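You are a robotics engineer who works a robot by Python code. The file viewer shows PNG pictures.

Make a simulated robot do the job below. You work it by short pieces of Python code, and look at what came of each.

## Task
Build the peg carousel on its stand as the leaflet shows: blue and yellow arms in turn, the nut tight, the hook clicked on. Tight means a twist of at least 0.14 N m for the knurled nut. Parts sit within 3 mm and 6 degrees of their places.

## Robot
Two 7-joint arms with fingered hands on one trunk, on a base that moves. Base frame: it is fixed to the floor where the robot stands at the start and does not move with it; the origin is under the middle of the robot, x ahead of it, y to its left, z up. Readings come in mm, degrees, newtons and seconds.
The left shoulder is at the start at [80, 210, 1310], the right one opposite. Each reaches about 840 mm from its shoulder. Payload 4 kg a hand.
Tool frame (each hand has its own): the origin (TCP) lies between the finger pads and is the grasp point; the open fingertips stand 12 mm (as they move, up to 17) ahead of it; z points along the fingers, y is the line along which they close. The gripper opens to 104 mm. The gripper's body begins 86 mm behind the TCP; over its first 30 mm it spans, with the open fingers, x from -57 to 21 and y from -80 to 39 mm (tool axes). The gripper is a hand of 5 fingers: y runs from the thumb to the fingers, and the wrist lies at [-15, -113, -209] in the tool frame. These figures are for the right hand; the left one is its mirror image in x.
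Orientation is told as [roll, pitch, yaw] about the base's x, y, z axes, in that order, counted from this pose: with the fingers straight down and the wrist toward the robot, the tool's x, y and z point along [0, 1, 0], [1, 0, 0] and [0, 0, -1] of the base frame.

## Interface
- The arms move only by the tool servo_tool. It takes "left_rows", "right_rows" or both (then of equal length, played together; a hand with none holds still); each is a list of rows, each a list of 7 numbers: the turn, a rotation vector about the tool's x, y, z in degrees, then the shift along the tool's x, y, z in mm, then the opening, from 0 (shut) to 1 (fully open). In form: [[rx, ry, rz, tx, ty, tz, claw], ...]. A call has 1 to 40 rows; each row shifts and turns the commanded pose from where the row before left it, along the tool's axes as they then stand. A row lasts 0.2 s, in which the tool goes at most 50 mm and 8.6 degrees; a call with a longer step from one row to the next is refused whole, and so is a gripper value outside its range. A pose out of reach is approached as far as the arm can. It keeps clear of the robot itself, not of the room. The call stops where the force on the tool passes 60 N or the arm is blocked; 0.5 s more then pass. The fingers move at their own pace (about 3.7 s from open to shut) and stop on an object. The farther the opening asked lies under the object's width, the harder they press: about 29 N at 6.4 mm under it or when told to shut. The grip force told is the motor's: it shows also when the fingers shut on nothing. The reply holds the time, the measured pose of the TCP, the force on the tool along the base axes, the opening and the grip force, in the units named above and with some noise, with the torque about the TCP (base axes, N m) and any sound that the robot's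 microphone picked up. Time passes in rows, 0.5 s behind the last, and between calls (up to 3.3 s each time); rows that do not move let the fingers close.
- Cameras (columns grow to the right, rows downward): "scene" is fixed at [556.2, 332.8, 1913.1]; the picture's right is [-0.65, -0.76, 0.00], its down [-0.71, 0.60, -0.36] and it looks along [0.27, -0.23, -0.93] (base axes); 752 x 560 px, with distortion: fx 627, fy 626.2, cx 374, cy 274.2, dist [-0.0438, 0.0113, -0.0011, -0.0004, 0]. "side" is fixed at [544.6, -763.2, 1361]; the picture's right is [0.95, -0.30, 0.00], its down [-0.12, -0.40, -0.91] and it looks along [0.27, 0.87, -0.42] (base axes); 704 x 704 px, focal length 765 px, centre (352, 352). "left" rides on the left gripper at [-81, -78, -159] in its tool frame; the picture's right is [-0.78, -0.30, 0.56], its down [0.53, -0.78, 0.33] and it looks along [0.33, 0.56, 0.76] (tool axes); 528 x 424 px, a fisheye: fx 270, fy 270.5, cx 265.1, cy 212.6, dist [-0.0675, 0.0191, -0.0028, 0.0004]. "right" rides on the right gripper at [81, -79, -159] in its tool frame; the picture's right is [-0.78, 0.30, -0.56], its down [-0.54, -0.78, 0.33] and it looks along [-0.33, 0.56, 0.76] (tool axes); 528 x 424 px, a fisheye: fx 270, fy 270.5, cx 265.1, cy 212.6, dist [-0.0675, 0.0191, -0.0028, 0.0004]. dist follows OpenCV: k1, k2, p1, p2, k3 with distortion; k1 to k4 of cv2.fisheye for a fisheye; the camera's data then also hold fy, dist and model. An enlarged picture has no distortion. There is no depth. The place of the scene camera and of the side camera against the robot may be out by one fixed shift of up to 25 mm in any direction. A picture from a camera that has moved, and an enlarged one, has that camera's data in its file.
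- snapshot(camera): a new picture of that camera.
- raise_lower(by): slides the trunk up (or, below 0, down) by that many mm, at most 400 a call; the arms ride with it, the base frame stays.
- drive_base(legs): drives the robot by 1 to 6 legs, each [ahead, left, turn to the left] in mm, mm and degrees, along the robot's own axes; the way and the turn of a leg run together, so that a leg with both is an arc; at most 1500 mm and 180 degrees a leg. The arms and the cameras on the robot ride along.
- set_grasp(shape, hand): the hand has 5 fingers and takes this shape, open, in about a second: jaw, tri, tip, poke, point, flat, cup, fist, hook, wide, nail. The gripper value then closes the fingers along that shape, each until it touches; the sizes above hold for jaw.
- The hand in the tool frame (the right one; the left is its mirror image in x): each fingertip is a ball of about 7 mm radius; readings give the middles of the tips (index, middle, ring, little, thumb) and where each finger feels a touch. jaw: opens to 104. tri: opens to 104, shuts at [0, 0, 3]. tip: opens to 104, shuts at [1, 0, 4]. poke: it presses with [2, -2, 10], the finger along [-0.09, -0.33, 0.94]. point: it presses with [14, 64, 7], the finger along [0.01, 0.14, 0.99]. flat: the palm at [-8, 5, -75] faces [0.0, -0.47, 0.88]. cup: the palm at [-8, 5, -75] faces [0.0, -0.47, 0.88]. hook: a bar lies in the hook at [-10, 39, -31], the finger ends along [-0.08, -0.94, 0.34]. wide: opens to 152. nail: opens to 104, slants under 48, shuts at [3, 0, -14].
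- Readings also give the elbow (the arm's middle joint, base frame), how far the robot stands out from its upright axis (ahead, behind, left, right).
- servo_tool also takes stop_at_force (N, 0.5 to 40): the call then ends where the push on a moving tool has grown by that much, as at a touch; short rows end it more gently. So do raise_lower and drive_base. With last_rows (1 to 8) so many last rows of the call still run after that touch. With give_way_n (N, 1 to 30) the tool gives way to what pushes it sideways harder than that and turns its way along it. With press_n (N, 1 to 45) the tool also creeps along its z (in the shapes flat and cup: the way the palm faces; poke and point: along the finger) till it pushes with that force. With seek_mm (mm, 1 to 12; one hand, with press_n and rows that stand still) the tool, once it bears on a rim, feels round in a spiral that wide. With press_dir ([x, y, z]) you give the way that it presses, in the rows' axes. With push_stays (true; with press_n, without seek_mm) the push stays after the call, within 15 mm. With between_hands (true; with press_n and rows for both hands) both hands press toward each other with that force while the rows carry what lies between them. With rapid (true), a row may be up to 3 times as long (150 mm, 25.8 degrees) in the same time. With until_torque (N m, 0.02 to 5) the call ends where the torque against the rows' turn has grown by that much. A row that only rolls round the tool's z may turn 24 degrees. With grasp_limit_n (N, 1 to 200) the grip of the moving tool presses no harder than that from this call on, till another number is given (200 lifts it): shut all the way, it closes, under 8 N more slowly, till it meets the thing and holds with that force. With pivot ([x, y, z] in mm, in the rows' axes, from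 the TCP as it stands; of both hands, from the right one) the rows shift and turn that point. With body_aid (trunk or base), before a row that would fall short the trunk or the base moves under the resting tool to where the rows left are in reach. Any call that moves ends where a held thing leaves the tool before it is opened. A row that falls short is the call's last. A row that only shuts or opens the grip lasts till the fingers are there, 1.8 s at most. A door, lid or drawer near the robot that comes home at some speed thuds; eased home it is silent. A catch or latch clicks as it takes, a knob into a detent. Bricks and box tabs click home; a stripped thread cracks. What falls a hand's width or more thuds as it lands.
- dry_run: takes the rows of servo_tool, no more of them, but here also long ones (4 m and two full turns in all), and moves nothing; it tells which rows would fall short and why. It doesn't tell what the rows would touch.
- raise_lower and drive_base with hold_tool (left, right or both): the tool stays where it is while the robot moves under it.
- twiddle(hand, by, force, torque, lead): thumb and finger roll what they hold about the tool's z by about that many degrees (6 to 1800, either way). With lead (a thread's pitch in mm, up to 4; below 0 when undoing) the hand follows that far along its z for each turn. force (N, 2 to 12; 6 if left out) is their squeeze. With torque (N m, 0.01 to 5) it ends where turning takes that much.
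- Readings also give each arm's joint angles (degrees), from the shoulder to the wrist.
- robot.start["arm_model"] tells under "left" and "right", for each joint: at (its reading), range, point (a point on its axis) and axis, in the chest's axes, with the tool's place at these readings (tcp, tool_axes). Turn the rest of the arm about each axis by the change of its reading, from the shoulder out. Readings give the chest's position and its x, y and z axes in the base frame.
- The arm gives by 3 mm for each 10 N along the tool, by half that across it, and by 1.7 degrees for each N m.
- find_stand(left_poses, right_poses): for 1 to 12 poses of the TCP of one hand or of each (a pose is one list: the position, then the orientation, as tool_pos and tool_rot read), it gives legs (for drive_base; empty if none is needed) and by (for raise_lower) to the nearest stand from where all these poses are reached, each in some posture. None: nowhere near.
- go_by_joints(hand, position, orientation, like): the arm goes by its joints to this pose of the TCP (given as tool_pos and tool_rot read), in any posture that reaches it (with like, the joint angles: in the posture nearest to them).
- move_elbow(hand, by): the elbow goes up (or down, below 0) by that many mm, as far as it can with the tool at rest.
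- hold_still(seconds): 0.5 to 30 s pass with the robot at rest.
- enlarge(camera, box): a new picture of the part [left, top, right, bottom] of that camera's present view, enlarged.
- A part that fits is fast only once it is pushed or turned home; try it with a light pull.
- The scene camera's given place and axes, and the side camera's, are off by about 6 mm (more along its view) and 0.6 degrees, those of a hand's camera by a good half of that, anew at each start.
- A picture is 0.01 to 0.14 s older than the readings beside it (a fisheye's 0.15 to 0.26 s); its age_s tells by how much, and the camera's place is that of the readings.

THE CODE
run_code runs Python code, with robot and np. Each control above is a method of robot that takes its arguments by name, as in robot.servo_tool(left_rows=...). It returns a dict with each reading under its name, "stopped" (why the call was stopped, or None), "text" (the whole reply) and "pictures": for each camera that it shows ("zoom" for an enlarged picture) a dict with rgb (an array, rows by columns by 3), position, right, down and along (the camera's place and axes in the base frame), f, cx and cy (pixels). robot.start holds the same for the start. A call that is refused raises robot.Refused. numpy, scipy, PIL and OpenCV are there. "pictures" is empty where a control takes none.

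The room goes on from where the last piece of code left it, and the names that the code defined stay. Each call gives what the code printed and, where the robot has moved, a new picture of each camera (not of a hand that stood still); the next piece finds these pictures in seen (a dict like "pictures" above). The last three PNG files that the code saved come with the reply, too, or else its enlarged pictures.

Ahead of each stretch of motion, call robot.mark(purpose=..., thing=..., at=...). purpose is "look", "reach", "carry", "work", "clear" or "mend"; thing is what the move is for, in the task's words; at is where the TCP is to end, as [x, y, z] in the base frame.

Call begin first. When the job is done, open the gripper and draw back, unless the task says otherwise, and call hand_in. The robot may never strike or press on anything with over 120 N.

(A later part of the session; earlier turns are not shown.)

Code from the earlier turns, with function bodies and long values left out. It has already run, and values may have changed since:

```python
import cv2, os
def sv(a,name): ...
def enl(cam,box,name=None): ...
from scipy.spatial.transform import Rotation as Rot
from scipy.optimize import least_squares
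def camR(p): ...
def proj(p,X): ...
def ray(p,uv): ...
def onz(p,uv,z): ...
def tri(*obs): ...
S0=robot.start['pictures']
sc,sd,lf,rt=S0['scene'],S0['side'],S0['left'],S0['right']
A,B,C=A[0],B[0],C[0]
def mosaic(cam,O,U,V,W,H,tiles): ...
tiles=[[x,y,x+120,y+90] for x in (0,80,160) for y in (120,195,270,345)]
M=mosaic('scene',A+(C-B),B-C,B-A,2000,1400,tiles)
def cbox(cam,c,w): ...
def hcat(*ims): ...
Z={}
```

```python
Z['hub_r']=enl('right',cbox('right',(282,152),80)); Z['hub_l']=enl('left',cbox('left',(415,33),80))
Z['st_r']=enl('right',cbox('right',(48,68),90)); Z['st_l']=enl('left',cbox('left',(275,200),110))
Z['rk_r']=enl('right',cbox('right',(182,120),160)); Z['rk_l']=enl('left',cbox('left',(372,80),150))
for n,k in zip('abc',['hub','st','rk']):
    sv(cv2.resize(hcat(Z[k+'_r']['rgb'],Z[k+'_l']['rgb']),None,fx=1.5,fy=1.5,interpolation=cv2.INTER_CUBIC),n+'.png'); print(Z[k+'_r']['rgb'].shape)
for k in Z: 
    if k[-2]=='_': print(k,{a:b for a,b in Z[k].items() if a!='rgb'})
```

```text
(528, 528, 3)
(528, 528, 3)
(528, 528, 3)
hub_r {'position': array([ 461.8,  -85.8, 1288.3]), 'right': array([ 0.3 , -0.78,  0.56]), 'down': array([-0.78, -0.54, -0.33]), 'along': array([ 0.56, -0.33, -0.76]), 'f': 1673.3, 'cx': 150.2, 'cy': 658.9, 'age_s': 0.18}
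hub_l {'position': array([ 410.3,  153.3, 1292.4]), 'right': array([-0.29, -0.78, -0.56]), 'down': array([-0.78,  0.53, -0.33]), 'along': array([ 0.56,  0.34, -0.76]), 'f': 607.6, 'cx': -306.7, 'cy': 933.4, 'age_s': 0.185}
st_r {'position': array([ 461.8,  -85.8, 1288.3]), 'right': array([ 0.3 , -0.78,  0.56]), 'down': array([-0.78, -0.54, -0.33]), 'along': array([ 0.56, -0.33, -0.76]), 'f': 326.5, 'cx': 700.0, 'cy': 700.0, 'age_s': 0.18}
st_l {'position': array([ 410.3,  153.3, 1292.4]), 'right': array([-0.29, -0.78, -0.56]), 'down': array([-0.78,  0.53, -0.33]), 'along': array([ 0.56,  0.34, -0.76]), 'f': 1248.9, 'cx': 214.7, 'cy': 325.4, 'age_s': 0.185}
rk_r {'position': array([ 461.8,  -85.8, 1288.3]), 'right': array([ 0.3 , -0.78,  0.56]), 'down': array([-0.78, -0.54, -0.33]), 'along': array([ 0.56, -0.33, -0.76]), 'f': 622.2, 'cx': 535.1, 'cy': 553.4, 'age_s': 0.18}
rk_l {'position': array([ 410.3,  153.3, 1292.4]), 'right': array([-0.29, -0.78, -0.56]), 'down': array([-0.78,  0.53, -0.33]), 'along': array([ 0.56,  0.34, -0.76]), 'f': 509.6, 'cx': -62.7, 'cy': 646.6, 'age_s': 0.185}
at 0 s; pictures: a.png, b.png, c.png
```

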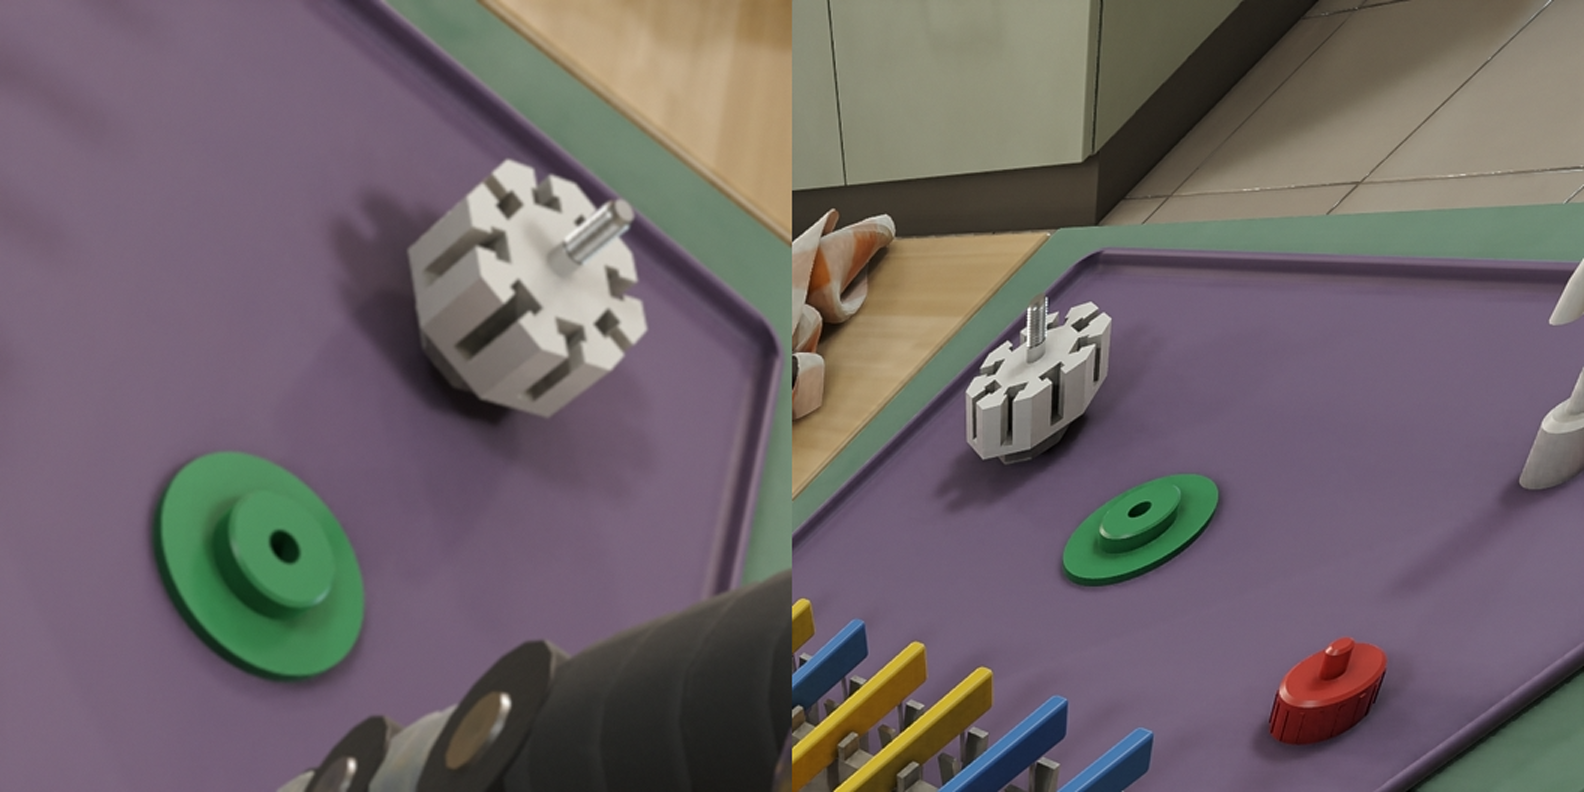

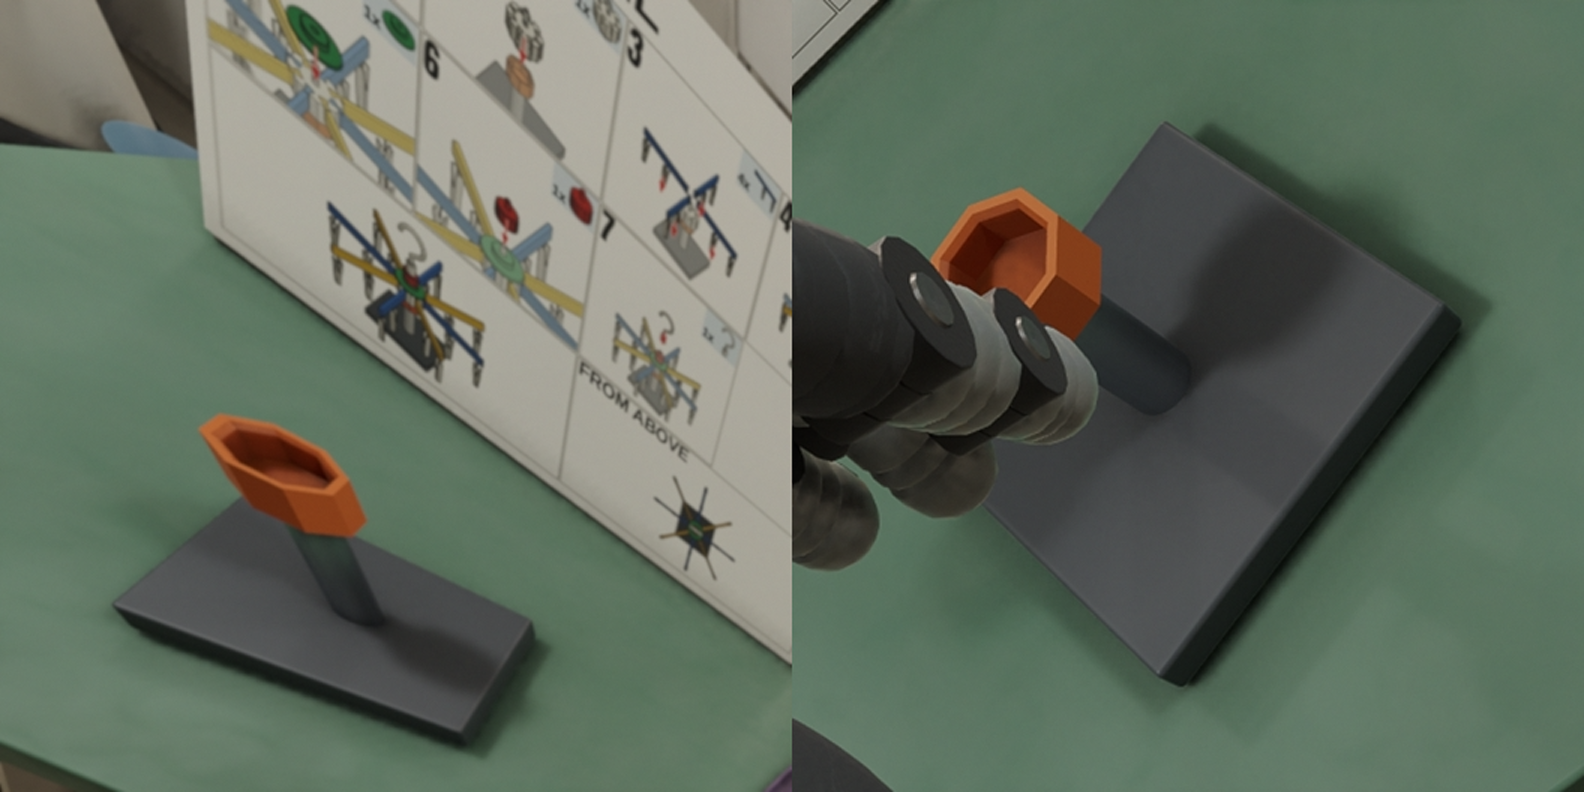

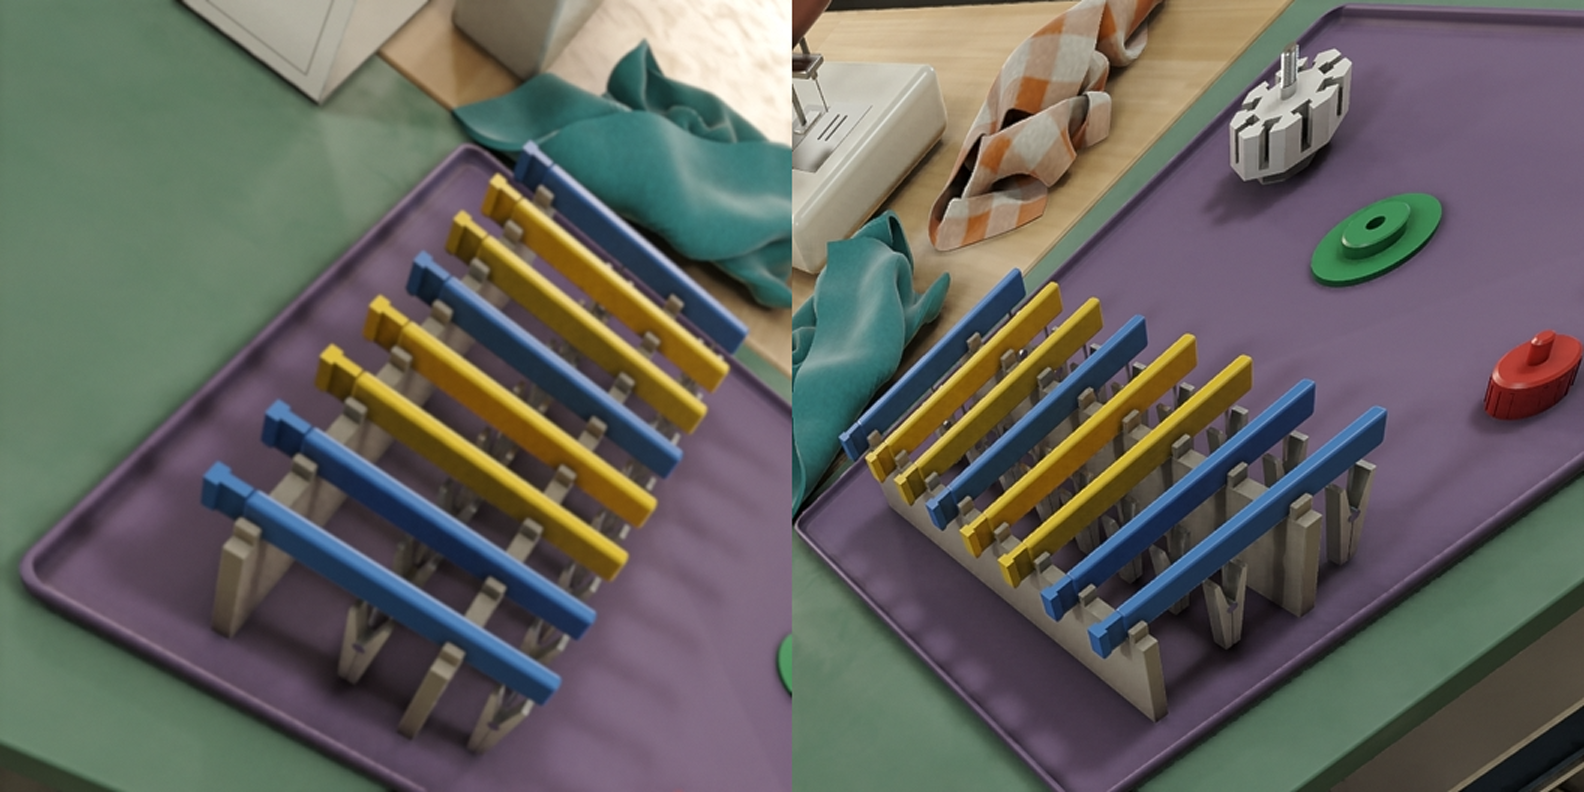

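```python
Z['T1_sc']=enl('scene',cbox('scene',(418,295),90)); Z['T1_sd']=enl('side',cbox('side',(318,378),115))
Z['T2_sc']=enl('scene',cbox('scene',(352,230),90)); Z['T2_sd']=enl('side',cbox('side',(438,360),115))
Z['f_sc']=enl('scene',cbox('scene',(655,262),150)); Z['f_sd']=enl('side',cbox('side',(135,280),200))
for n,k in zip('abc',['T1','T2','f']):
    sv(hcat(Z[k+'_sc']['rgb'],Z[k+'_sd']['rgb']),n+'.png')
```

```text
at 0 s; pictures: a.png, b.png, c.png
```

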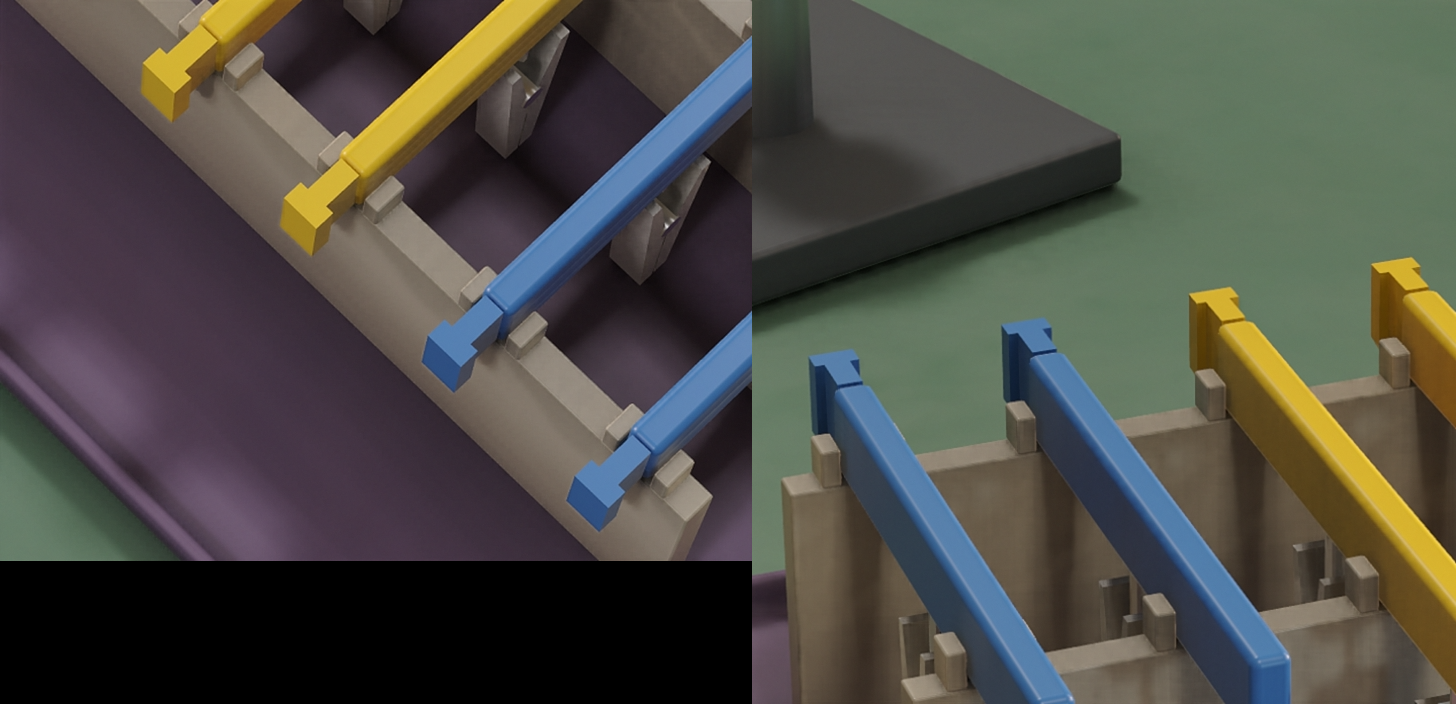

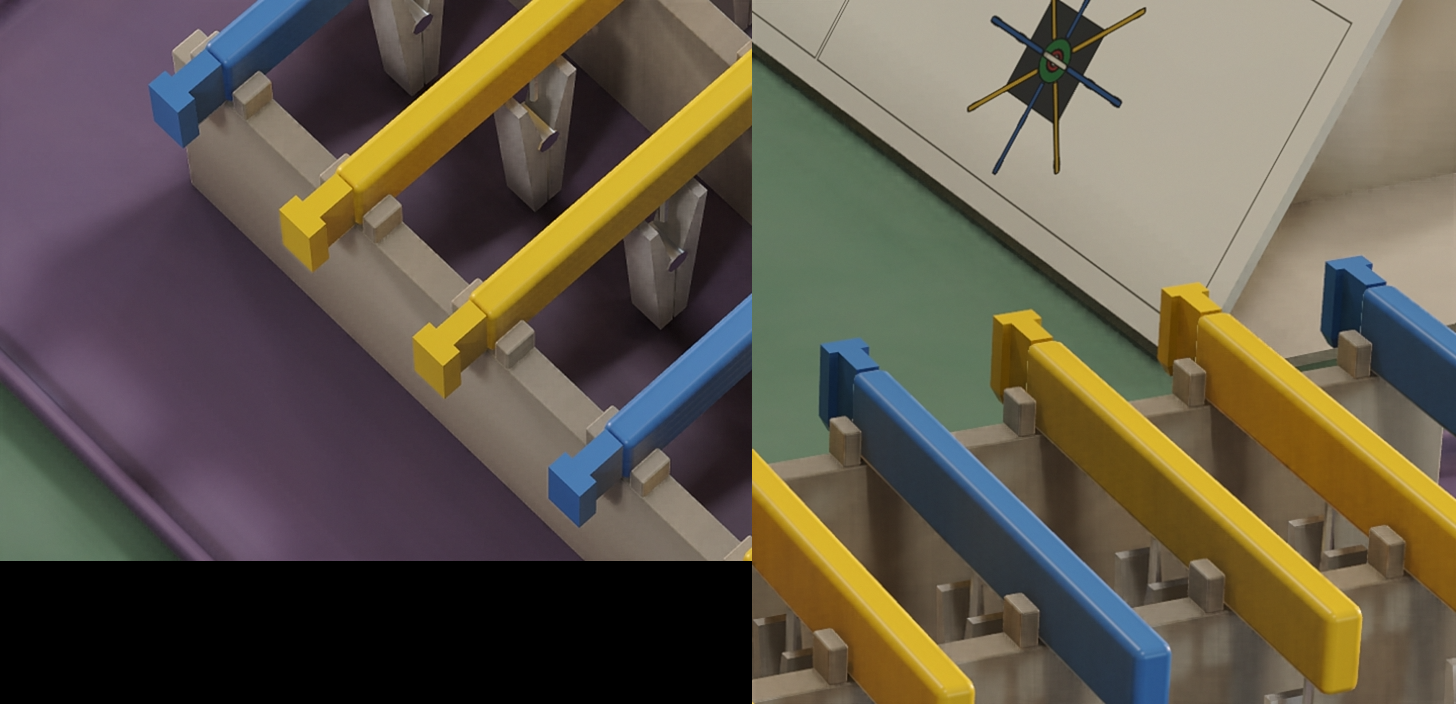

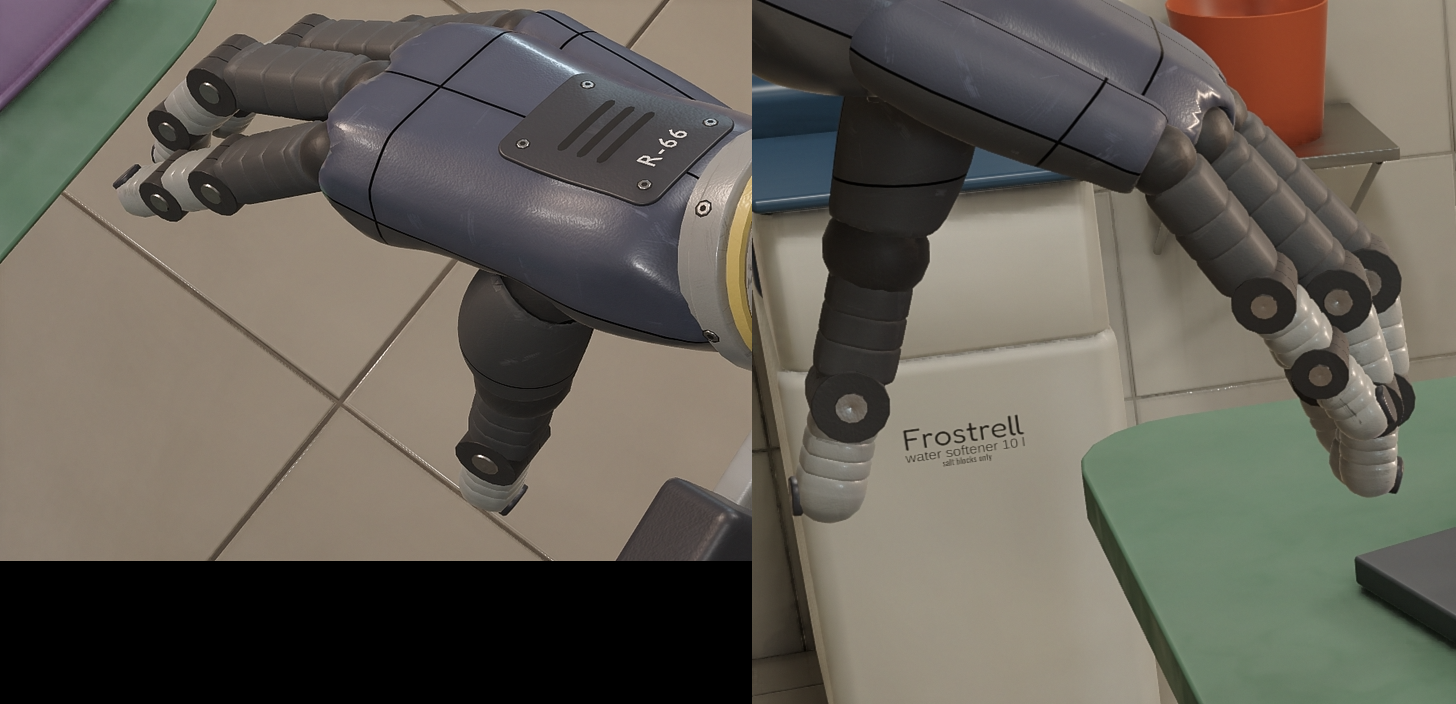

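```python
R0=np.array([[0,1,0],[1,0,0],[0,0,-1.]]).T
def toolR(rpy): return Rot.from_euler('xyz',rpy,degrees=True).as_matrix()@R0
camof=lambda k:{'sc':'scene','sd':'side','r':'right','l':'left'}[k.split('_')[-1]]
def corr(p,c):
    q=dict(p); R=camR(p); R2=Rot.from_rotvec(np.radians(c[3:6])).as_matrix()@R
    q['position']=p['position']+c[:3]@R; q['right'],q['down'],q['along']=R2; return q
OB={}
def ob(name,k,u,v,s=1.0,off=0,sig=1.0): OB.setdefault(name,[]).append((k,np.array([(u-off+.5)/s-.5,(v+.5)/s-.5]),sig))
ob('stud','hub_sc',394,174);ob('stud','hub_sd',1136,128,off=752);ob('stud','hub_r',623,212,1.5);ob('stud','hub_l',1038,300,1.5,792)
ob('cap','cap_sc',379.5,261.5);ob('cap','cap_sd',1108,299.5,off=752);ob('cap','hub_r',285,546,1.5);ob('cap','hub_l',1139.5,510,1.5,792)
ob('nut','nut_sc',326,464);ob('nut','nut_sd',889.5,98,off=752);ob('nut','hub_l',1343,643,1.5,792)
for n,a,b,c,d in [('P1',(312,38),(1426,431),(1166,123),(531,623)),('P2',(624,199),(1042,558),(1445,305),(464,731)),('P3',(453,536),(788,410),(1163,675),(114,604)),('P4',(129,361),(1161,299),None,None)]:
    ob(n,'st_sc',*a,sig=2);ob(n,'st_sd',*b,off=752,sig=2)
    if c: ob(n,'st_l',*c,1.5,792,sig=1.5);ob(n,'st_r',*d,1.5,sig=1.5)
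TT=[((604,506),(574,477),(808,357),(855,350)),((458,364),(428,336),(1002,325),(1047,319)),((315,227),(286,200),(1189,294),(1233,288)),((174,91),(144,63),(1371,264),(1414,258)),
((581,496),(551,467),(820,345),(864,339)),((444,364),(415,336),(993,316),(1034,310)),((309,236),(280,208),(1161,288),(1202,283)),((179,109),(150,82),(1324,261),(1365,256))]
for i,t in enumerate(TT):
    k='T1' if i<4 else 'T2'
    ob(f'A{i}',k+'_sc',*t[0]);ob(f'B{i}',k+'_sc',*t[1]);ob(f'A{i}',k+'_sd',*t[2],off=752);ob(f'B{i}',k+'_sd',*t[3],off=752)
# socket outer top corners
for n,a,b in [('O0',(424,253),(1044,168)),('O1',(405,197),(1109,170)),('O2',(358,174),(1161,156)),('O3',(398,302),(1009,152)),('O4',(305,190),(1173,137))]:
    ob(n,'st_sc',*a);ob(n,'st_sd',*b,off=752)
for n in OB:
    print(n,*tri(*[(Z[k],uv) for k,uv,s in OB[n]]))
```

```text
stud [ 993.59 -258.32  929.67] [15.2, 4.7, 10.9, 6.5]
cap [ 881.2  -229.46  878.62] [14.7, 4.5, 10.7, 6.2]
nut [ 726.96 -182.99  898.2 ] [10.0, 1.1, 10.5]
P1 [825.26 290.36 872.69] [10.8, 6.2, 13.0, 3.5]
P2 [706.75 240.03 873.27] [11.5, 6.0, 12.7, 3.2]
P3 [656.16 359.62 872.61] [10.0, 5.6, 14.0, 4.7]
P4 [776.98 419.12 875.19] [1.6, 1.6]
A0 [698.67  59.12 945.31] [1.9, 1.9]
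B0 [707.57  59.46 945.19] [1.1, 1.1]
A1 [738.92  61.37 945.47] [1.7, 1.7]
B1 [747.79  61.79 945.14] [1.1, 1.1]
A2 [778.85  63.87 945.51] [1.5, 1.5]
B2 [787.68  64.25 945.19] [0.8, 0.8]
A3 [818.96  66.29 945.58] [1.5, 1.5]
B3 [828.05  66.73 945.29] [1.0, 1.0]
A4 [858.82  68.67 945.36] [1.3, 1.3]
B4 [868.29  68.96 945.1 ] [0.7, 0.7]
A5 [899.14  71.17 945.52] [1.3, 1.3]
B5 [908.32  71.51 945.35] [0.9, 0.9]
A6 [939.41  73.91 945.49] [1.4, 1.4]
B6 [948.84  74.2  945.11] [1.0, 1.0]
A7 [979.39  76.16 945.7 ] [1.5, 1.5]
B7 [988.99  76.53 945.24] [1.0, 1.0]
O0 [725.85 318.6  958.19] [0.5, 0.5]
O1 [743.26 312.24 958.18] [1.4, 1.4]
O2 [759.15 319.41 957.97] [1.4, 1.4]
O3 [719.13 334.69 957.86] [0.4, 0.4]
O4 [766.24 335.91 957.06] [1.7, 1.7]
at 0 s; pictures: none, as the robot has not moved
```

```python
CN=['scene','side','right','left']
st0=robot.start
def tips_world(r,h='right'): return np.array(r[h+'_tool_pos'])+np.array(r[h+'_fingertips'])@toolR(r[h+'_tool_rot']).T
FIX=[]  # (image key, uv, world point, sigma mm)
tw=tips_world(st0)
FIX+=[('f_sd',np.array([831-752,490.]),tw[4],1.5),('f_sc',np.array([490,487.]),tw[4],2)]
LEVEL=[[f'{a}{i}' for a in 'AB' for i in range(8)],['P1','P2','P3','P4'],['O0','O1','O2','O3','O4']]
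def BA(verbose=True):
    names=[n for n in OB if len(OB[n])>=2]
    X0=np.array([tri(*[(Z[k],uv) for k,uv,s in OB[n]])[0] for n in names])
    def res(x):
        C={c:x[6*i:6*i+6] for i,c in enumerate(CN)}; sh=x[24:27]; X=x[27:].reshape(-1,3); r=[]
        cc={}
        def P(k):
            if k not in cc: cc[k]=corr(Z[k],C[camof(k)])
            return cc[k]
        for n,Xi in zip(names,X):
            for k,uv,s in OB[n]: r+=list((proj(P(k),Xi)[0]-uv)/s)
        for k,uv,W,s in FIX:
            d=ray(P(k),uv)[0]; v=W-P(k)['position']; r+=list((v-d*(v@d))/s)
        for g in LEVEL:
            z=np.array([X[names.index(n),2] for n in g]); r+=list((z-z.mean())/0.15)
        for c in CN:
            if c in('scene','side'):
                r+=list((C[c][:3]-camR(S0[c])@sh)/np.array([3.5,3.5,6])); r+=list(C[c][3:]/0.4)
            else: r+=list(C[c][:3]/np.array([2,2,3.5])); r+=list(C[c][3:]/0.22)
        r+=list(sh/15)
        return np.array(r)
    s=least_squares(res,np.r_[np.zeros(27),X0.ravel()],loss='soft_l1',f_scale=2)
    x=s.x; C={c:x[6*i:6*i+6] for i,c in enumerate(CN)}
    X=dict(zip(names,x[27:].reshape(-1,3)))
    if verbose:
        print('cost',s.cost,'shift',x[24:27]); 
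        for c in CN: print(c,C[c])
        for n in names: print(n,X[n],[(k,np.round(proj(corr(Z[k],C[camof(k)]),X[n])[0]-uv,1).tolist()) for k,uv,s_ in OB[n]])
        for k,uv,W,s_ in FIX: print('fix',k,proj(corr(Z[k],C[camof(k)]),W)[0]-uv)
    return C,X
CC,XX=BA()
def cz(k): return corr(Z[k],CC[camof(k)])
```

```text
cost 60.93935603993306 shift [ -6.14 -18.54  -2.44]
scene [18.64 -5.79  6.18 -0.06 -0.31 -0.01]
side [ -0.16  10.22 -18.31   0.01  -0.01  -0.02]
right [-1.04 -0.12  9.06  0.   -0.09  0.16]
left [-0.52  0.62 -4.69  0.13 -0.03 -0.24]
stud [ 991.03 -269.37  926.09] [('hub_sc', [0.4, -0.1]), ('hub_sd', [0.1, -0.0]), ('hub_r', [-0.4, -0.4]), ('hub_l', [0.0, 0.5])]
cap [ 878.27 -240.7   875.04] [('cap_sc', [-0.5, -0.1]), ('cap_sd', [-0.1, -0.0]), ('hub_r', [0.2, 0.4]), ('hub_l', [0.9, -0.0])]
nut [ 722.55 -198.86  894.09] [('nut_sc', [-0.1, -0.1]), ('nut_sd', [-0.2, 0.1]), ('hub_l', [-0.3, -0.4])]
P1 [818.41 276.33 874.89] [('st_sc', [0.1, -0.2]), ('st_sd', [-0.7, 0.1]), ('st_l', [-0.1, -0.2]), ('st_r', [0.9, -1.5])]
P2 [700.67 226.99 874.89] [('st_sc', [0.5, -1.0]), ('st_sd', [-0.3, 0.1]), ('st_l', [-0.3, -0.7]), ('st_r', [-2.0, 0.1])]
P3 [650.35 344.81 874.92] [('st_sc', [0.1, 0.6]), ('st_sd', [0.7, -0.4]), ('st_l', [-0.3, 1.1]), ('st_r', [1.0, 0.9])]
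P4 [768.69 394.49 874.91] [('st_sc', [0.5, 1.4]), ('st_sd', [1.3, 0.4])]
A0 [690.62  35.86 945.05] [('T1_sc', [1.2, 1.9]), ('T1_sd', [3.3, -0.6])]
B0 [699.36  36.17 945.04] [('T1_sc', [-0.4, -0.9]), ('T1_sd', [-1.0, -0.1])]
A1 [730.67  38.04 945.11] [('T1_sc', [0.8, 1.7]), ('T1_sd', [2.2, -0.1])]
B1 [739.41  38.39 945.02] [('T1_sc', [-0.4, -1.1]), ('T1_sd', [-1.2, -0.2])]
A2 [770.43  40.44 945.13] [('T1_sc', [0.4, 1.2]), ('T1_sd', [1.3, 0.1])]
B2 [779.11  40.75 945.05] [('T1_sc', [-0.8, -2.0]), ('T1_sd', [-2.5, 0.3])]
A3 [810.4   42.77 945.14] [('T1_sc', [0.4, 1.4]), ('T1_sd', [1.5, 0.2])]
B3 [819.38  43.16 945.06] [('T1_sc', [-0.4, -1.0]), ('T1_sd', [-1.1, 0.2])]
A4 [850.05  45.04 945.08] [('T2_sc', [0.1, 0.3]), ('T2_sd', [0.3, -0.1])]
B4 [859.37  45.26 945.03] [('T2_sc', [-0.6, -2.3]), ('T2_sd', [-2.4, 0.1])]
A5 [890.23  47.46 945.12] [('T2_sc', [0.2, 0.9]), ('T2_sd', [0.9, 0.1])]
B5 [899.31  47.77 945.08] [('T2_sc', [-0.4, -1.0]), ('T2_sd', [-1.1, 0.4])]
A6 [930.33  50.12 945.11] [('T2_sc', [0.3, 1.1]), ('T2_sd', [1.1, -0.1])]
B6 [939.61  50.35 945.01] [('T2_sc', [-0.1, -1.0]), ('T2_sd', [-0.9, -0.3])]
A7 [970.19  52.34 945.16] [('T2_sc', [0.3, 2.2]), ('T2_sd', [1.9, 0.2])]
B7 [979.6   52.62 945.04] [('T2_sc', [-0.1, -0.6]), ('T2_sd', [-0.6, -0.1])]
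O0 [718.02 294.84 957.51] [('st_sc', [-1.6, -1.9]), ('st_sd', [-2.0, 1.2])]
O1 [735.2  288.44 957.5 ] [('st_sc', [0.2, 0.7]), ('st_sd', [0.6, 0.4])]
O2 [751.   295.48 957.46] [('st_sc', [0.5, 0.8]), ('st_sd', [0.8, -0.2])]
O3 [711.27 310.73 957.47] [('st_sc', [-1.3, -2.4]), ('st_sd', [-2.4, 0.5])]
O4 [757.92 311.66 957.35] [('st_sc', [1.4, 0.9]), ('st_sd', [1.1, -2.8])]
fix f_sd [-1.82  1.66]
fix f_sc [-3.12  0.47]
at 0 s; pictures: none, as the robot has not moved
```

```python
def T2(k,a,b): return tri((cz(k+'_sc'),a),(cz(k+'_sd'),(b[0]-752,b[1])))
# hub outer corners
hs=[(392,372),(281,338),(233,251),(268,163),(367,124),(475,156),(526,241),(494,330)]
hd=[(1101,399),(942,331),(885,227),(960,158),(1281,221),(1340,321),(1271,396)]
print(T2('hub',(526,241),(1101,399)),T2('hub',(494,330),(942,331)),T2('hub',(392,372),(885,227)))
zt=T2('hub',(526,241),(1101,399))[0][2]
H=onz(cz('hub_sc'),hs,zt); c=H.mean(0); print(c,np.linalg.norm(H-c,axis=1),np.degrees(np.arctan2(*(H-c)[:,1::-1].T))%45)
H2=onz(cz('hub_sd'),np.array(hd)-[752,0],zt); print(np.linalg.norm(H2-c,axis=1),np.degrees(np.arctan2(*(H2-c)[:,1::-1].T))%45)
def zat(p,uv,xy):
    d=ray(p,uv)[0]; o=p['position']; t=((np.array(xy[:2])-o[:2])@d[:2])/(d[:2]@d[:2]); return (o+d*t)[2]
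print('hub body bottom',zat(cz('hub_sd'),(1077-752,541),H2[0]))
sl=onz(cz('hub_sd'),np.array([(1120,348),(1194,347),(1203,368),(1186,369),(1201,397),(1164,398),(1148,370),(1131,370)])-[752,0],zt)-c
a=np.arctan2(*(sl[4]+sl[5])[1::-1]); print('slot dir',np.degrees(a)); print(sl[:,:2]@np.array([[np.cos(a),-np.sin(a)],[np.sin(a),np.cos(a)]]))
print('slot floor',zat(cz('hub_sd'),(1143-752,516),sl[5]+c))
print('foot',onz(cz('hub_sd'),np.array([(1064,562),(1158,561),(978,527)])-[752,0],863)-c)
# socket
so=onz(cz('st_sc'),[(424,253),(405,197),(358,174),(305,190),(281,239),(296,291),(344,314),(398,299)],957.5); c2=so.mean(0); print('socket',c2,np.linalg.norm(so-c2,axis=1),np.degrees(np.arctan2(*(so-c2)[:,1::-1].T))%45)
si=onz(cz('st_sc'),[(412,249),(398,204),(357,183),(312,198),(291,239),(304,284),(346,305),(391,291)],957.5); c2=si.mean(0); print('inner',c2,np.linalg.norm(si-c2,axis=1),np.degrees(np.arctan2(*(si-c2)[:,1::-1].T))%45)
print('socket bottom',zat(cz('st_sd'),(1111-752,240),XX['O1']))
# arm
ar=onz(cz('T1_sc'),[(286,200),(315,227),(333,212),(327,203),(358,175),(341,160),(311,188),(303,183)],945.08); print(ar-ar[:2].mean(0))
print('tip',T2('a0',(657,86),(1134,417)), 'bottom',zat(cz('T1_sc'),(312,254),XX['A2']), zat(cz('a0_sd'),(1135-752,501),T2('a0',(657,86),(1134,417))[0]))
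print('peg bottom',T2('rk',(611,372),(884,527)))
# cap
for z,pts in [(875,[(305,263),(453,265)]),(867,[(230,275),(516,285)])]: q=onz(cz('cap_sc'),pts,z); print('cap',z,np.linalg.norm(q[0]-q[1]))
print('cap rim z',zat(cz('cap_sd'),(1135-752,480),XX['cap'][:2]+28*(-ray(cz('cap_sd'),(356,300))[0][:2]/np.linalg.norm(ray(cz('cap_sd'),(356,300))[0][:2]))))
print('nut top',T2('nut',(316,481),(890,153)), np.linalg.norm(np.diff(onz(cz('nut_sd'),[(804-752,200),(976-752,200)],875),axis=0)),np.linalg.norm(np.diff(onz(cz('nut_sd'),[(868-752,120),(912-752,120)],890),axis=0)))
print('hook collar top',T2('nut',(488,197),(1294,513)),np.linalg.norm(np.diff(onz(cz('nut_sd'),[(1236-752,560),(1348-752,566)],876),axis=0)))
print('hook tip',T2('nut',(480,168),(1241,188)),'wire',np.linalg.norm(np.diff(onz(cz('nut_sd'),[(1273-752,470),(1322-752,473)],895),axis=0)))
```

```text
(array([ 972.34, -293.37,  901.6 ]), [0.0, 0.0]) (array([ 960.93, -273.5 ,  901.3 ]), [0.0, 0.0]) (array([ 967.09, -250.45,  901.55]), [0.1, 0.1])
[ 990.96 -269.31  901.6 ] [30.59 30.9  30.37 30.27 30.32 30.64 30.42 30.42] [6.72 6.06 6.9  6.9  6.84 6.48 7.19 7.57]
[30.38 30.63 30.31 30.4  31.29 30.58 30.67] [7.33 8.49 6.58 6.63 5.75 6.27 7.37]
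hub body bottom 877.6307229664485
slot dir -106.01300195313134
[[17.11 -4.57]
 [17.14  5.72]
 [21.81  5.22]
 [21.98  2.8 ]
 [28.14  2.56]
 [28.23 -2.56]
 [22.07 -2.49]
 [22.01 -4.83]]
slot floor 881.7106739134205
foot [[ -9.7  -12.76 -38.6 ]
 [  3.12 -16.55 -38.6 ]
 [-16.73  -2.52 -38.6 ]]
socket [734.7  311.05 957.5 ] [23.87 22.72 22.79 23.73 23.02 22.76 22.22 23.57] [42.87  1.81  1.75  1.89  0.32  0.46  1.07  1.85]
inner [734.81 310.97 957.5 ] [19.83 19.49 19.72 20.08 19.77 19.52 19.49 20.2 ] [44.84  0.91  1.86  2.02  0.01  0.58  2.11  1.48]
socket bottom 937.4683390890676
[[  4.01   0.3    0.  ]
 [ -4.01  -0.3    0.  ]
 [ -3.96  -5.14   0.  ]
 [ -1.76  -5.5   -0.  ]
 [ -1.33 -14.17   0.  ]
 [  3.25 -13.72  -0.  ]
 [  2.68  -5.19  -0.  ]
 [  4.51  -4.68  -0.  ]]
tip (array([ 703.7 , -106.74,  944.51]), [0.1, 0.1]) bottom 929.8145979472545 927.794692388065
peg bottom (array([ 702.32, -110.87,  873.58]), [2.2, 2.2])
cap 875 30.15669376954683
cap 867 58.60746061880201
cap rim z 866.7951681413737
nut top (array([ 722.65, -198.74,  881.68]), [0.1, 0.1]) 31.309050481805276 7.979365696572716
hook collar top (array([ 756.21, -308.65,  883.83]), [0.2, 0.2]) 18.028558865232508
hook tip (array([ 754.85, -285.06,  931.39]), [0.1, 0.1]) wire 7.792544255705588
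at 0 s; pictures: none, as the robot has not moved
```

```python
scc=corr(sc,CC['scene']); sdc=corr(sd,CC['side'])
print('table edge',onz(scc,[(320,558),(400,470),(500,352),(620,212)],860))
print('base',onz(scc,[(562,496),(650,502),(705,558),(520,535)],250))
print('base l',onz(corr(lf,CC['left']),[(492,304),(446,333),(428,380),(442,420)],250))
print('shelf foot',onz(corr(lf,CC['left']),[(302,316),(340,312),(480,190)],0), onz(corr(rt,CC['right']),[(185,294),(250,283)],0))
print('leaflet',tri((scc,(177,127)),(sdc,(551,181))),tri((scc,(273,257)),(sdc,(450,366))),tri((scc,(91,430)),(sdc,(341,279))))
AM=robot.start['arm_model']['right']
q0=np.array(AM['at']); PT=np.array(AM['point']); AX=np.array(AM['axis']); AX/=np.linalg.norm(AX,axis=1)[:,None]; RG=np.array(AM['range'])
def rod(a,t):
    K=np.array([[0,-a[2],a[1]],[a[2],0,-a[0]],[-a[1],a[0],0]]); return np.eye(3)+np.sin(t)*K+(1-np.cos(t))*K@K
def fk(q,full=False):
    R=np.eye(3);t=np.zeros(3);pts=[];axs=[]
    for i in range(7):
        pts.append(R@PT[i]+t); axs.append(R@AX[i])
        Ri=rod(AX[i],np.radians(q[i]-q0[i])); t=t+R@(PT[i]-Ri@PT[i]); R=R@Ri
    p=R@np.array(AM['tcp'])+t; Rt=R@np.array(AM['tool_axes']).T
    return (p,Rt,np.array(pts),np.array(axs)) if full else (p,Rt)
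def ik(p,Rt,q,it=60,center=0.3):
    q=np.array(q,float); mid=RG.mean(1); half=np.diff(RG)[:,0]/2
    for k in range(it):
        pp,RR,pts,axs=fk(q,True)
        e=np.r_[(p-pp)/300,Rot.from_matrix(Rt@RR.T).as_rotvec()]
        J=np.vstack([np.cross(axs,pp-pts).T/300,axs.T])
        Jp=J.T@np.linalg.inv(J@J.T+1e-4*np.eye(6))
        g=-((q-mid)/half)**5*center*(k<it-8)
        dq=Jp@e+(np.eye(7)-Jp@J)@g
        dq*=min(1,0.3/max(1e-9,abs(dq).max()))
        q=np.clip(q+np.degrees(dq),RG[:,0],RG[:,1])
    pp,RR=fk(q); return q,np.linalg.norm(p-pp)+5*np.degrees(Rot.from_matrix(Rt@RR.T).magnitude())
ST=np.array([734.7,311.0]); STA=22.9; RKA=3.4
poses=[]
for k in range(8):
    ph=STA+45*k; yaw=(ph+90+180)%360-180
    poses.append([*(ST+57*np.array([np.cos(np.radians(ph)),np.sin(np.radians(ph))])),978,0,0,yaw])
print(np.array(poses))
r=robot.find_stand(right_poses=poses); print(r['text'] if r else r)
r=robot.find_stand(right_poses=poses+[[991,-269,890,0,0,-16],[977,12,941,0,0,3],[697,-4,941,0,0,3],[756,-308,880,0,0,3]]); print(r['text'] if r else r)
```

```text
table edge [[ 550.33  415.64  860.  ]
 [ 569.1   235.46  860.  ]
 [ 603.95  -23.79  860.  ]
 [ 648.71 -386.08  860.  ]]
base [[ 265.81  -78.03  250.  ]
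 [ 108.32 -236.67  250.  ]
 [ -70.   -240.59  250.  ]
 [ 270.14   67.46  250.  ]]
base l [[255.22 -93.58 250.  ]
 [266.03 116.93 250.  ]
 [125.5  244.56 250.  ]
 [-80.75 243.07 250.  ]]
shelf foot [[ 659.87  738.09    0.  ]
 [ 589.46  537.98    0.  ]
 [ 714.32 -402.77    0.  ]] [[ 721.41 -409.25    0.  ]
 [ 946.74 -720.33    0.  ]]
leaflet (array([1142.8 ,  185.81, 1124.41]), [0.5, 0.5]) (array([993.86, 166.67, 859.91]), [3.1, 3.1]) (array([943.39, 581.64, 864.89]), [0.3, 0.3])
[[ 787.21  333.18  978.      0.      0.    112.9 ]
 [ 756.14  363.81  978.      0.      0.    157.9 ]
 [ 712.52  363.51  978.      0.      0.   -157.1 ]
 [ 681.89  332.44  978.      0.      0.   -112.1 ]
 [ 682.19  288.82  978.      0.      0.    -67.1 ]
 [ 713.26  258.19  978.      0.      0.    -22.1 ]
 [ 756.88  258.49  978.      0.      0.     22.9 ]
 [ 787.51  289.56  978.      0.      0.     67.9 ]]
legs: [[300.0, 375.0, 0.0], [0.0, 0.0, 15.0]]
by: 0.0
legs: [[300.0, 75.0, 0.0], [0.0, 0.0, 60.0]]
by: 0.0
at 0 s; pictures: scene, side
```

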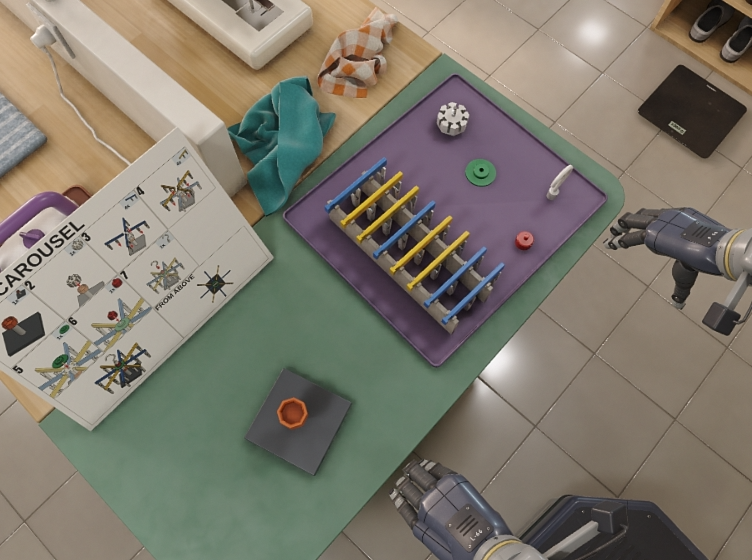

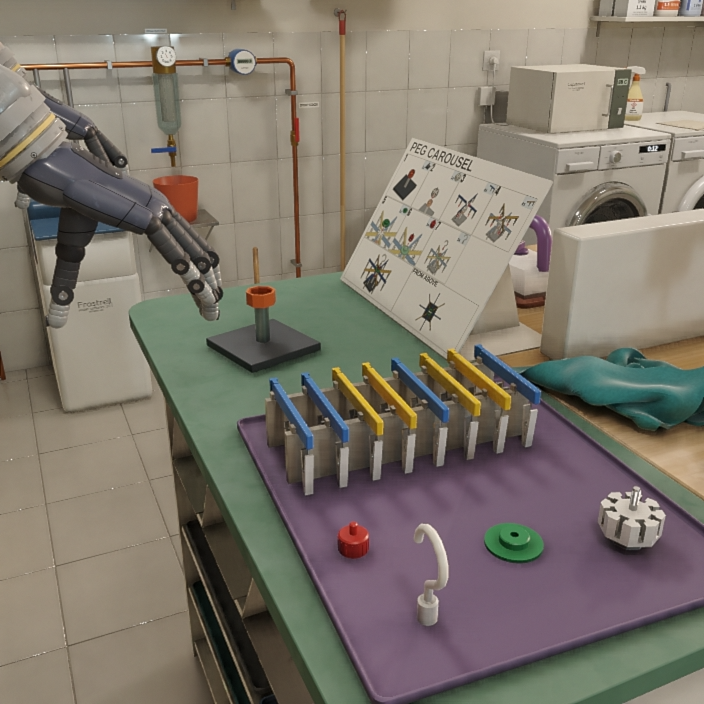

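```python
def Rz(a): return Rot.from_euler('z',a,degrees=True).as_matrix()
def Ry_(yaw): return toolR([0,0,yaw])
def rows_from(p0,Ra,path):
    rows=[];p=np.array(p0,float);R=Ra
    for (q,Rq,c) in path:
        rows.append([*np.degrees(Rot.from_matrix(R.T@Rq).as_rotvec()),*(R.T@(np.array(q)-p)),float(c)]); p=np.array(q,float);R=Rq
    return [[float(x) for x in r] for r in rows]
def emu(base,wps,n=None):
    bx,by,h,dz=base
    p0=np.array(st0['right_tool_pos']); Ra=toolR(st0['right_tool_rot'])
    L=[np.r_[p0,0]]+[np.r_[Rz(-h)@(np.array(w[:3])-[bx,by,dz]),w[3]-h] for w in wps]
    path=[]
    for a,b in zip(L[:-1],L[1:]):
        m=max(1,int(np.ceil(abs(b[3]-a[3])/25)))
        for i in range(1,m+1):
            w=a+(b-a)*i/m; path.append((w[:3],Ry_(w[3]),0.3))
    return robot.dry_run(right_rows=rows_from(p0,Ra,path)),len(path)
import time
t=time.time()
base=(310,300,7,100)
for P in poses:
    r,n=emu(base,[[800,0,941,3],[800,0,1030,3],[P[0],P[1],1030,P[5]],[P[0],P[1],978,P[5]]])
    print(P[5],n,r['text'])
print(time.time()-t, r.keys())
```

```text
112.89999999999998 8 every row is in reach
right fingertips at the last pose, as now bent (base frame): [[455.0, 28.0, 876.0], [471.0, 34.0, 875.0], [488.0, 38.0, 879.0], [503.0, 41.0, 898.0], [493.0, -83.0, 877.0]]
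157.89999999999998 10 every row is in reach
right fingertips at the last pose, as now bent (base frame): [[396.0, 31.0, 876.0], [404.0, 46.0, 875.0], [412.0, 61.0, 879.0], [421.0, 73.0, 898.0], [501.0, -21.0, 877.0]]
-157.10000000000002 10 right hand would fall short: row 10 (row 10: joint 7 at its end (1 is at the shoulder); short by 33.0 mm and 0.0 degrees; another posture of the arm reaches the last pose; with body_aid the robot looks for a place from which the rows are in reach)
right fingertips at the last pose, as now bent (base frame): [[352.0, -8.0, 876.0], [347.0, 8.0, 875.0], [342.0, 24.0, 879.0], [340.0, 39.0, 898.0], [463.0, 29.0, 877.0]]
-112.10000000000002 8 every row is in reach
right fingertips at the last pose, as now bent (base frame): [[349.0, -67.0, 876.0], [334.0, -60.0, 875.0], [319.0, -52.0, 879.0], [307.0, -42.0, 898.0], [401.0, 38.0, 877.0]]
-67.10000000000002 6 every row is in reach
right fingertips at the last pose, as now bent (base frame): [[389.0, -111.0, 876.0], [373.0, -117.0, 875.0], [356.0, -121.0, 879.0], [341.0, -124.0, 898.0], [351.0, 0.0, 877.0]]
-22.100000000000023 5 every row is in reach
right fingertips at the last pose, as now bent (base frame): [[448.0, -114.0, 876.0], [440.0, -130.0, 875.0], [432.0, -145.0, 879.0], [423.0, -157.0, 898.0], [343.0, -63.0, 877.0]]
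22.899999999999977 4 every row is in reach
right fingertips at the last pose, as now bent (base frame): [[492.0, -75.0, 876.0], [497.0, -91.0, 875.0], [502.0, -107.0, 879.0], [504.0, -122.0, 898.0], [381.0, -112.0, 877.0]]
67.89999999999998 6 every row is in reach
right fingertips at the last pose, as now bent (base frame): [[495.0, -16.0, 876.0], [510.0, -23.0, 875.0], [525.0, -31.0, 879.0], [537.0, -41.0, 898.0], [443.0, -121.0, 877.0]]
3.353300094604492 dict_keys(['stopped', 'text', 'every row is in reach', 'right fingertips at the last pose, as now bent (base frame)', 'pictures'])
at 0 s; pictures: scene, side
```

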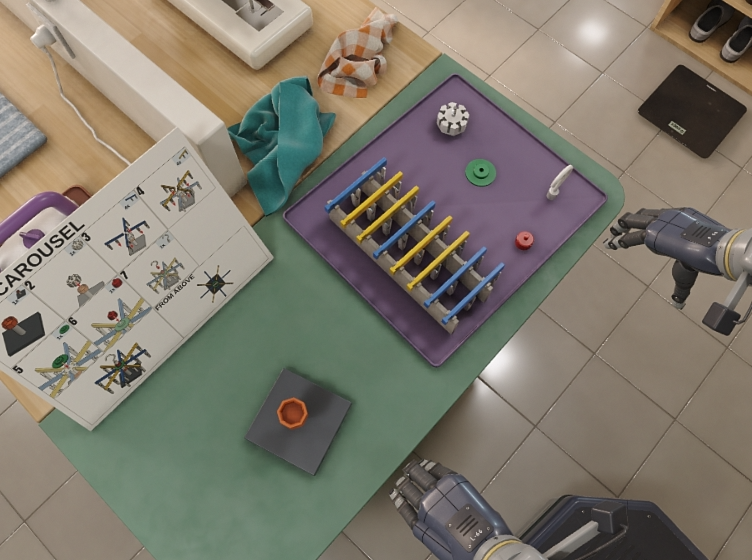

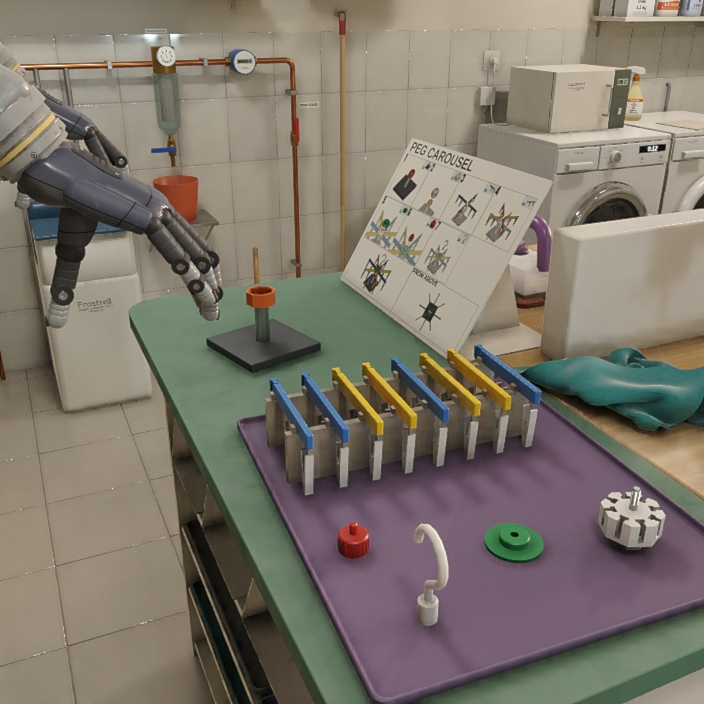

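```python
def short(r):
    t=r['text'].split('\n')[0]
    return 'ok' if t.startswith('every') else t[t.find('(')+1:][:110]
def test(base):
    print('BASE',base)
    for P in poses:
        y=P[5]
        if y<-150: y+=360
        r,n=emu(base,[[800,0,941,3],[800,0,1030,3],[P[0],P[1],1050,y],[P[0],P[1],975,y]])
        s=short(r)
        if s!='ok': print('  ',round(y),s)
    for nm,w in [('hub-16',[[991,-269,960,-16],[991,-269,892,-16]]),('hub-61',[[991,-269,960,-61],[991,-269,892,-61]]),('a7',[[977,12,1030,3],[977,12,941,3]]),('cap',[[878,-241,900,-30],[878,-241,860,-30]]),('hook',[[756,-308,950,0],[756,-308,875,0]])]:
        s=short(emu(base,w)[0])
        if s!='ok': print('  ',nm,s)
for b in [(310,300,7,100),(310,300,7,0),(325,220,7,0),(325,220,7,60),(325,200,25,0),(325,200,25,60),(325,150,30,30)]: test(b)
```

```text
BASE (310, 300, 7, 100)
   hub-16 row 1: joint 4 at its end (1 is at the shoulder); short by 37.0 mm and 1.0 degrees; the last pose is in reach 
   hub-61 row 3: joint 4 at its end (1 is at the shoulder); short by 32.0 mm and 4.0 degrees; the last pose is in reach 
BASE (310, 300, 7, 0)
   hub-16 row 2: joint 4 at its end (1 is at the shoulder); short by 57.0 mm and 0.0 degrees; the last pose is in reach 
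   hub-61 row 4: joint 4 at its end (1 is at the shoulder); short by 44.0 mm and 0.0 degrees; the last pose is in reach 
BASE (325, 220, 7, 0)
BASE (325, 220, 7, 60)
BASE (325, 200, 25, 0)
BASE (325, 200, 25, 60)
BASE (325, 150, 30, 30)
at 0 s; pictures: scene, side
```

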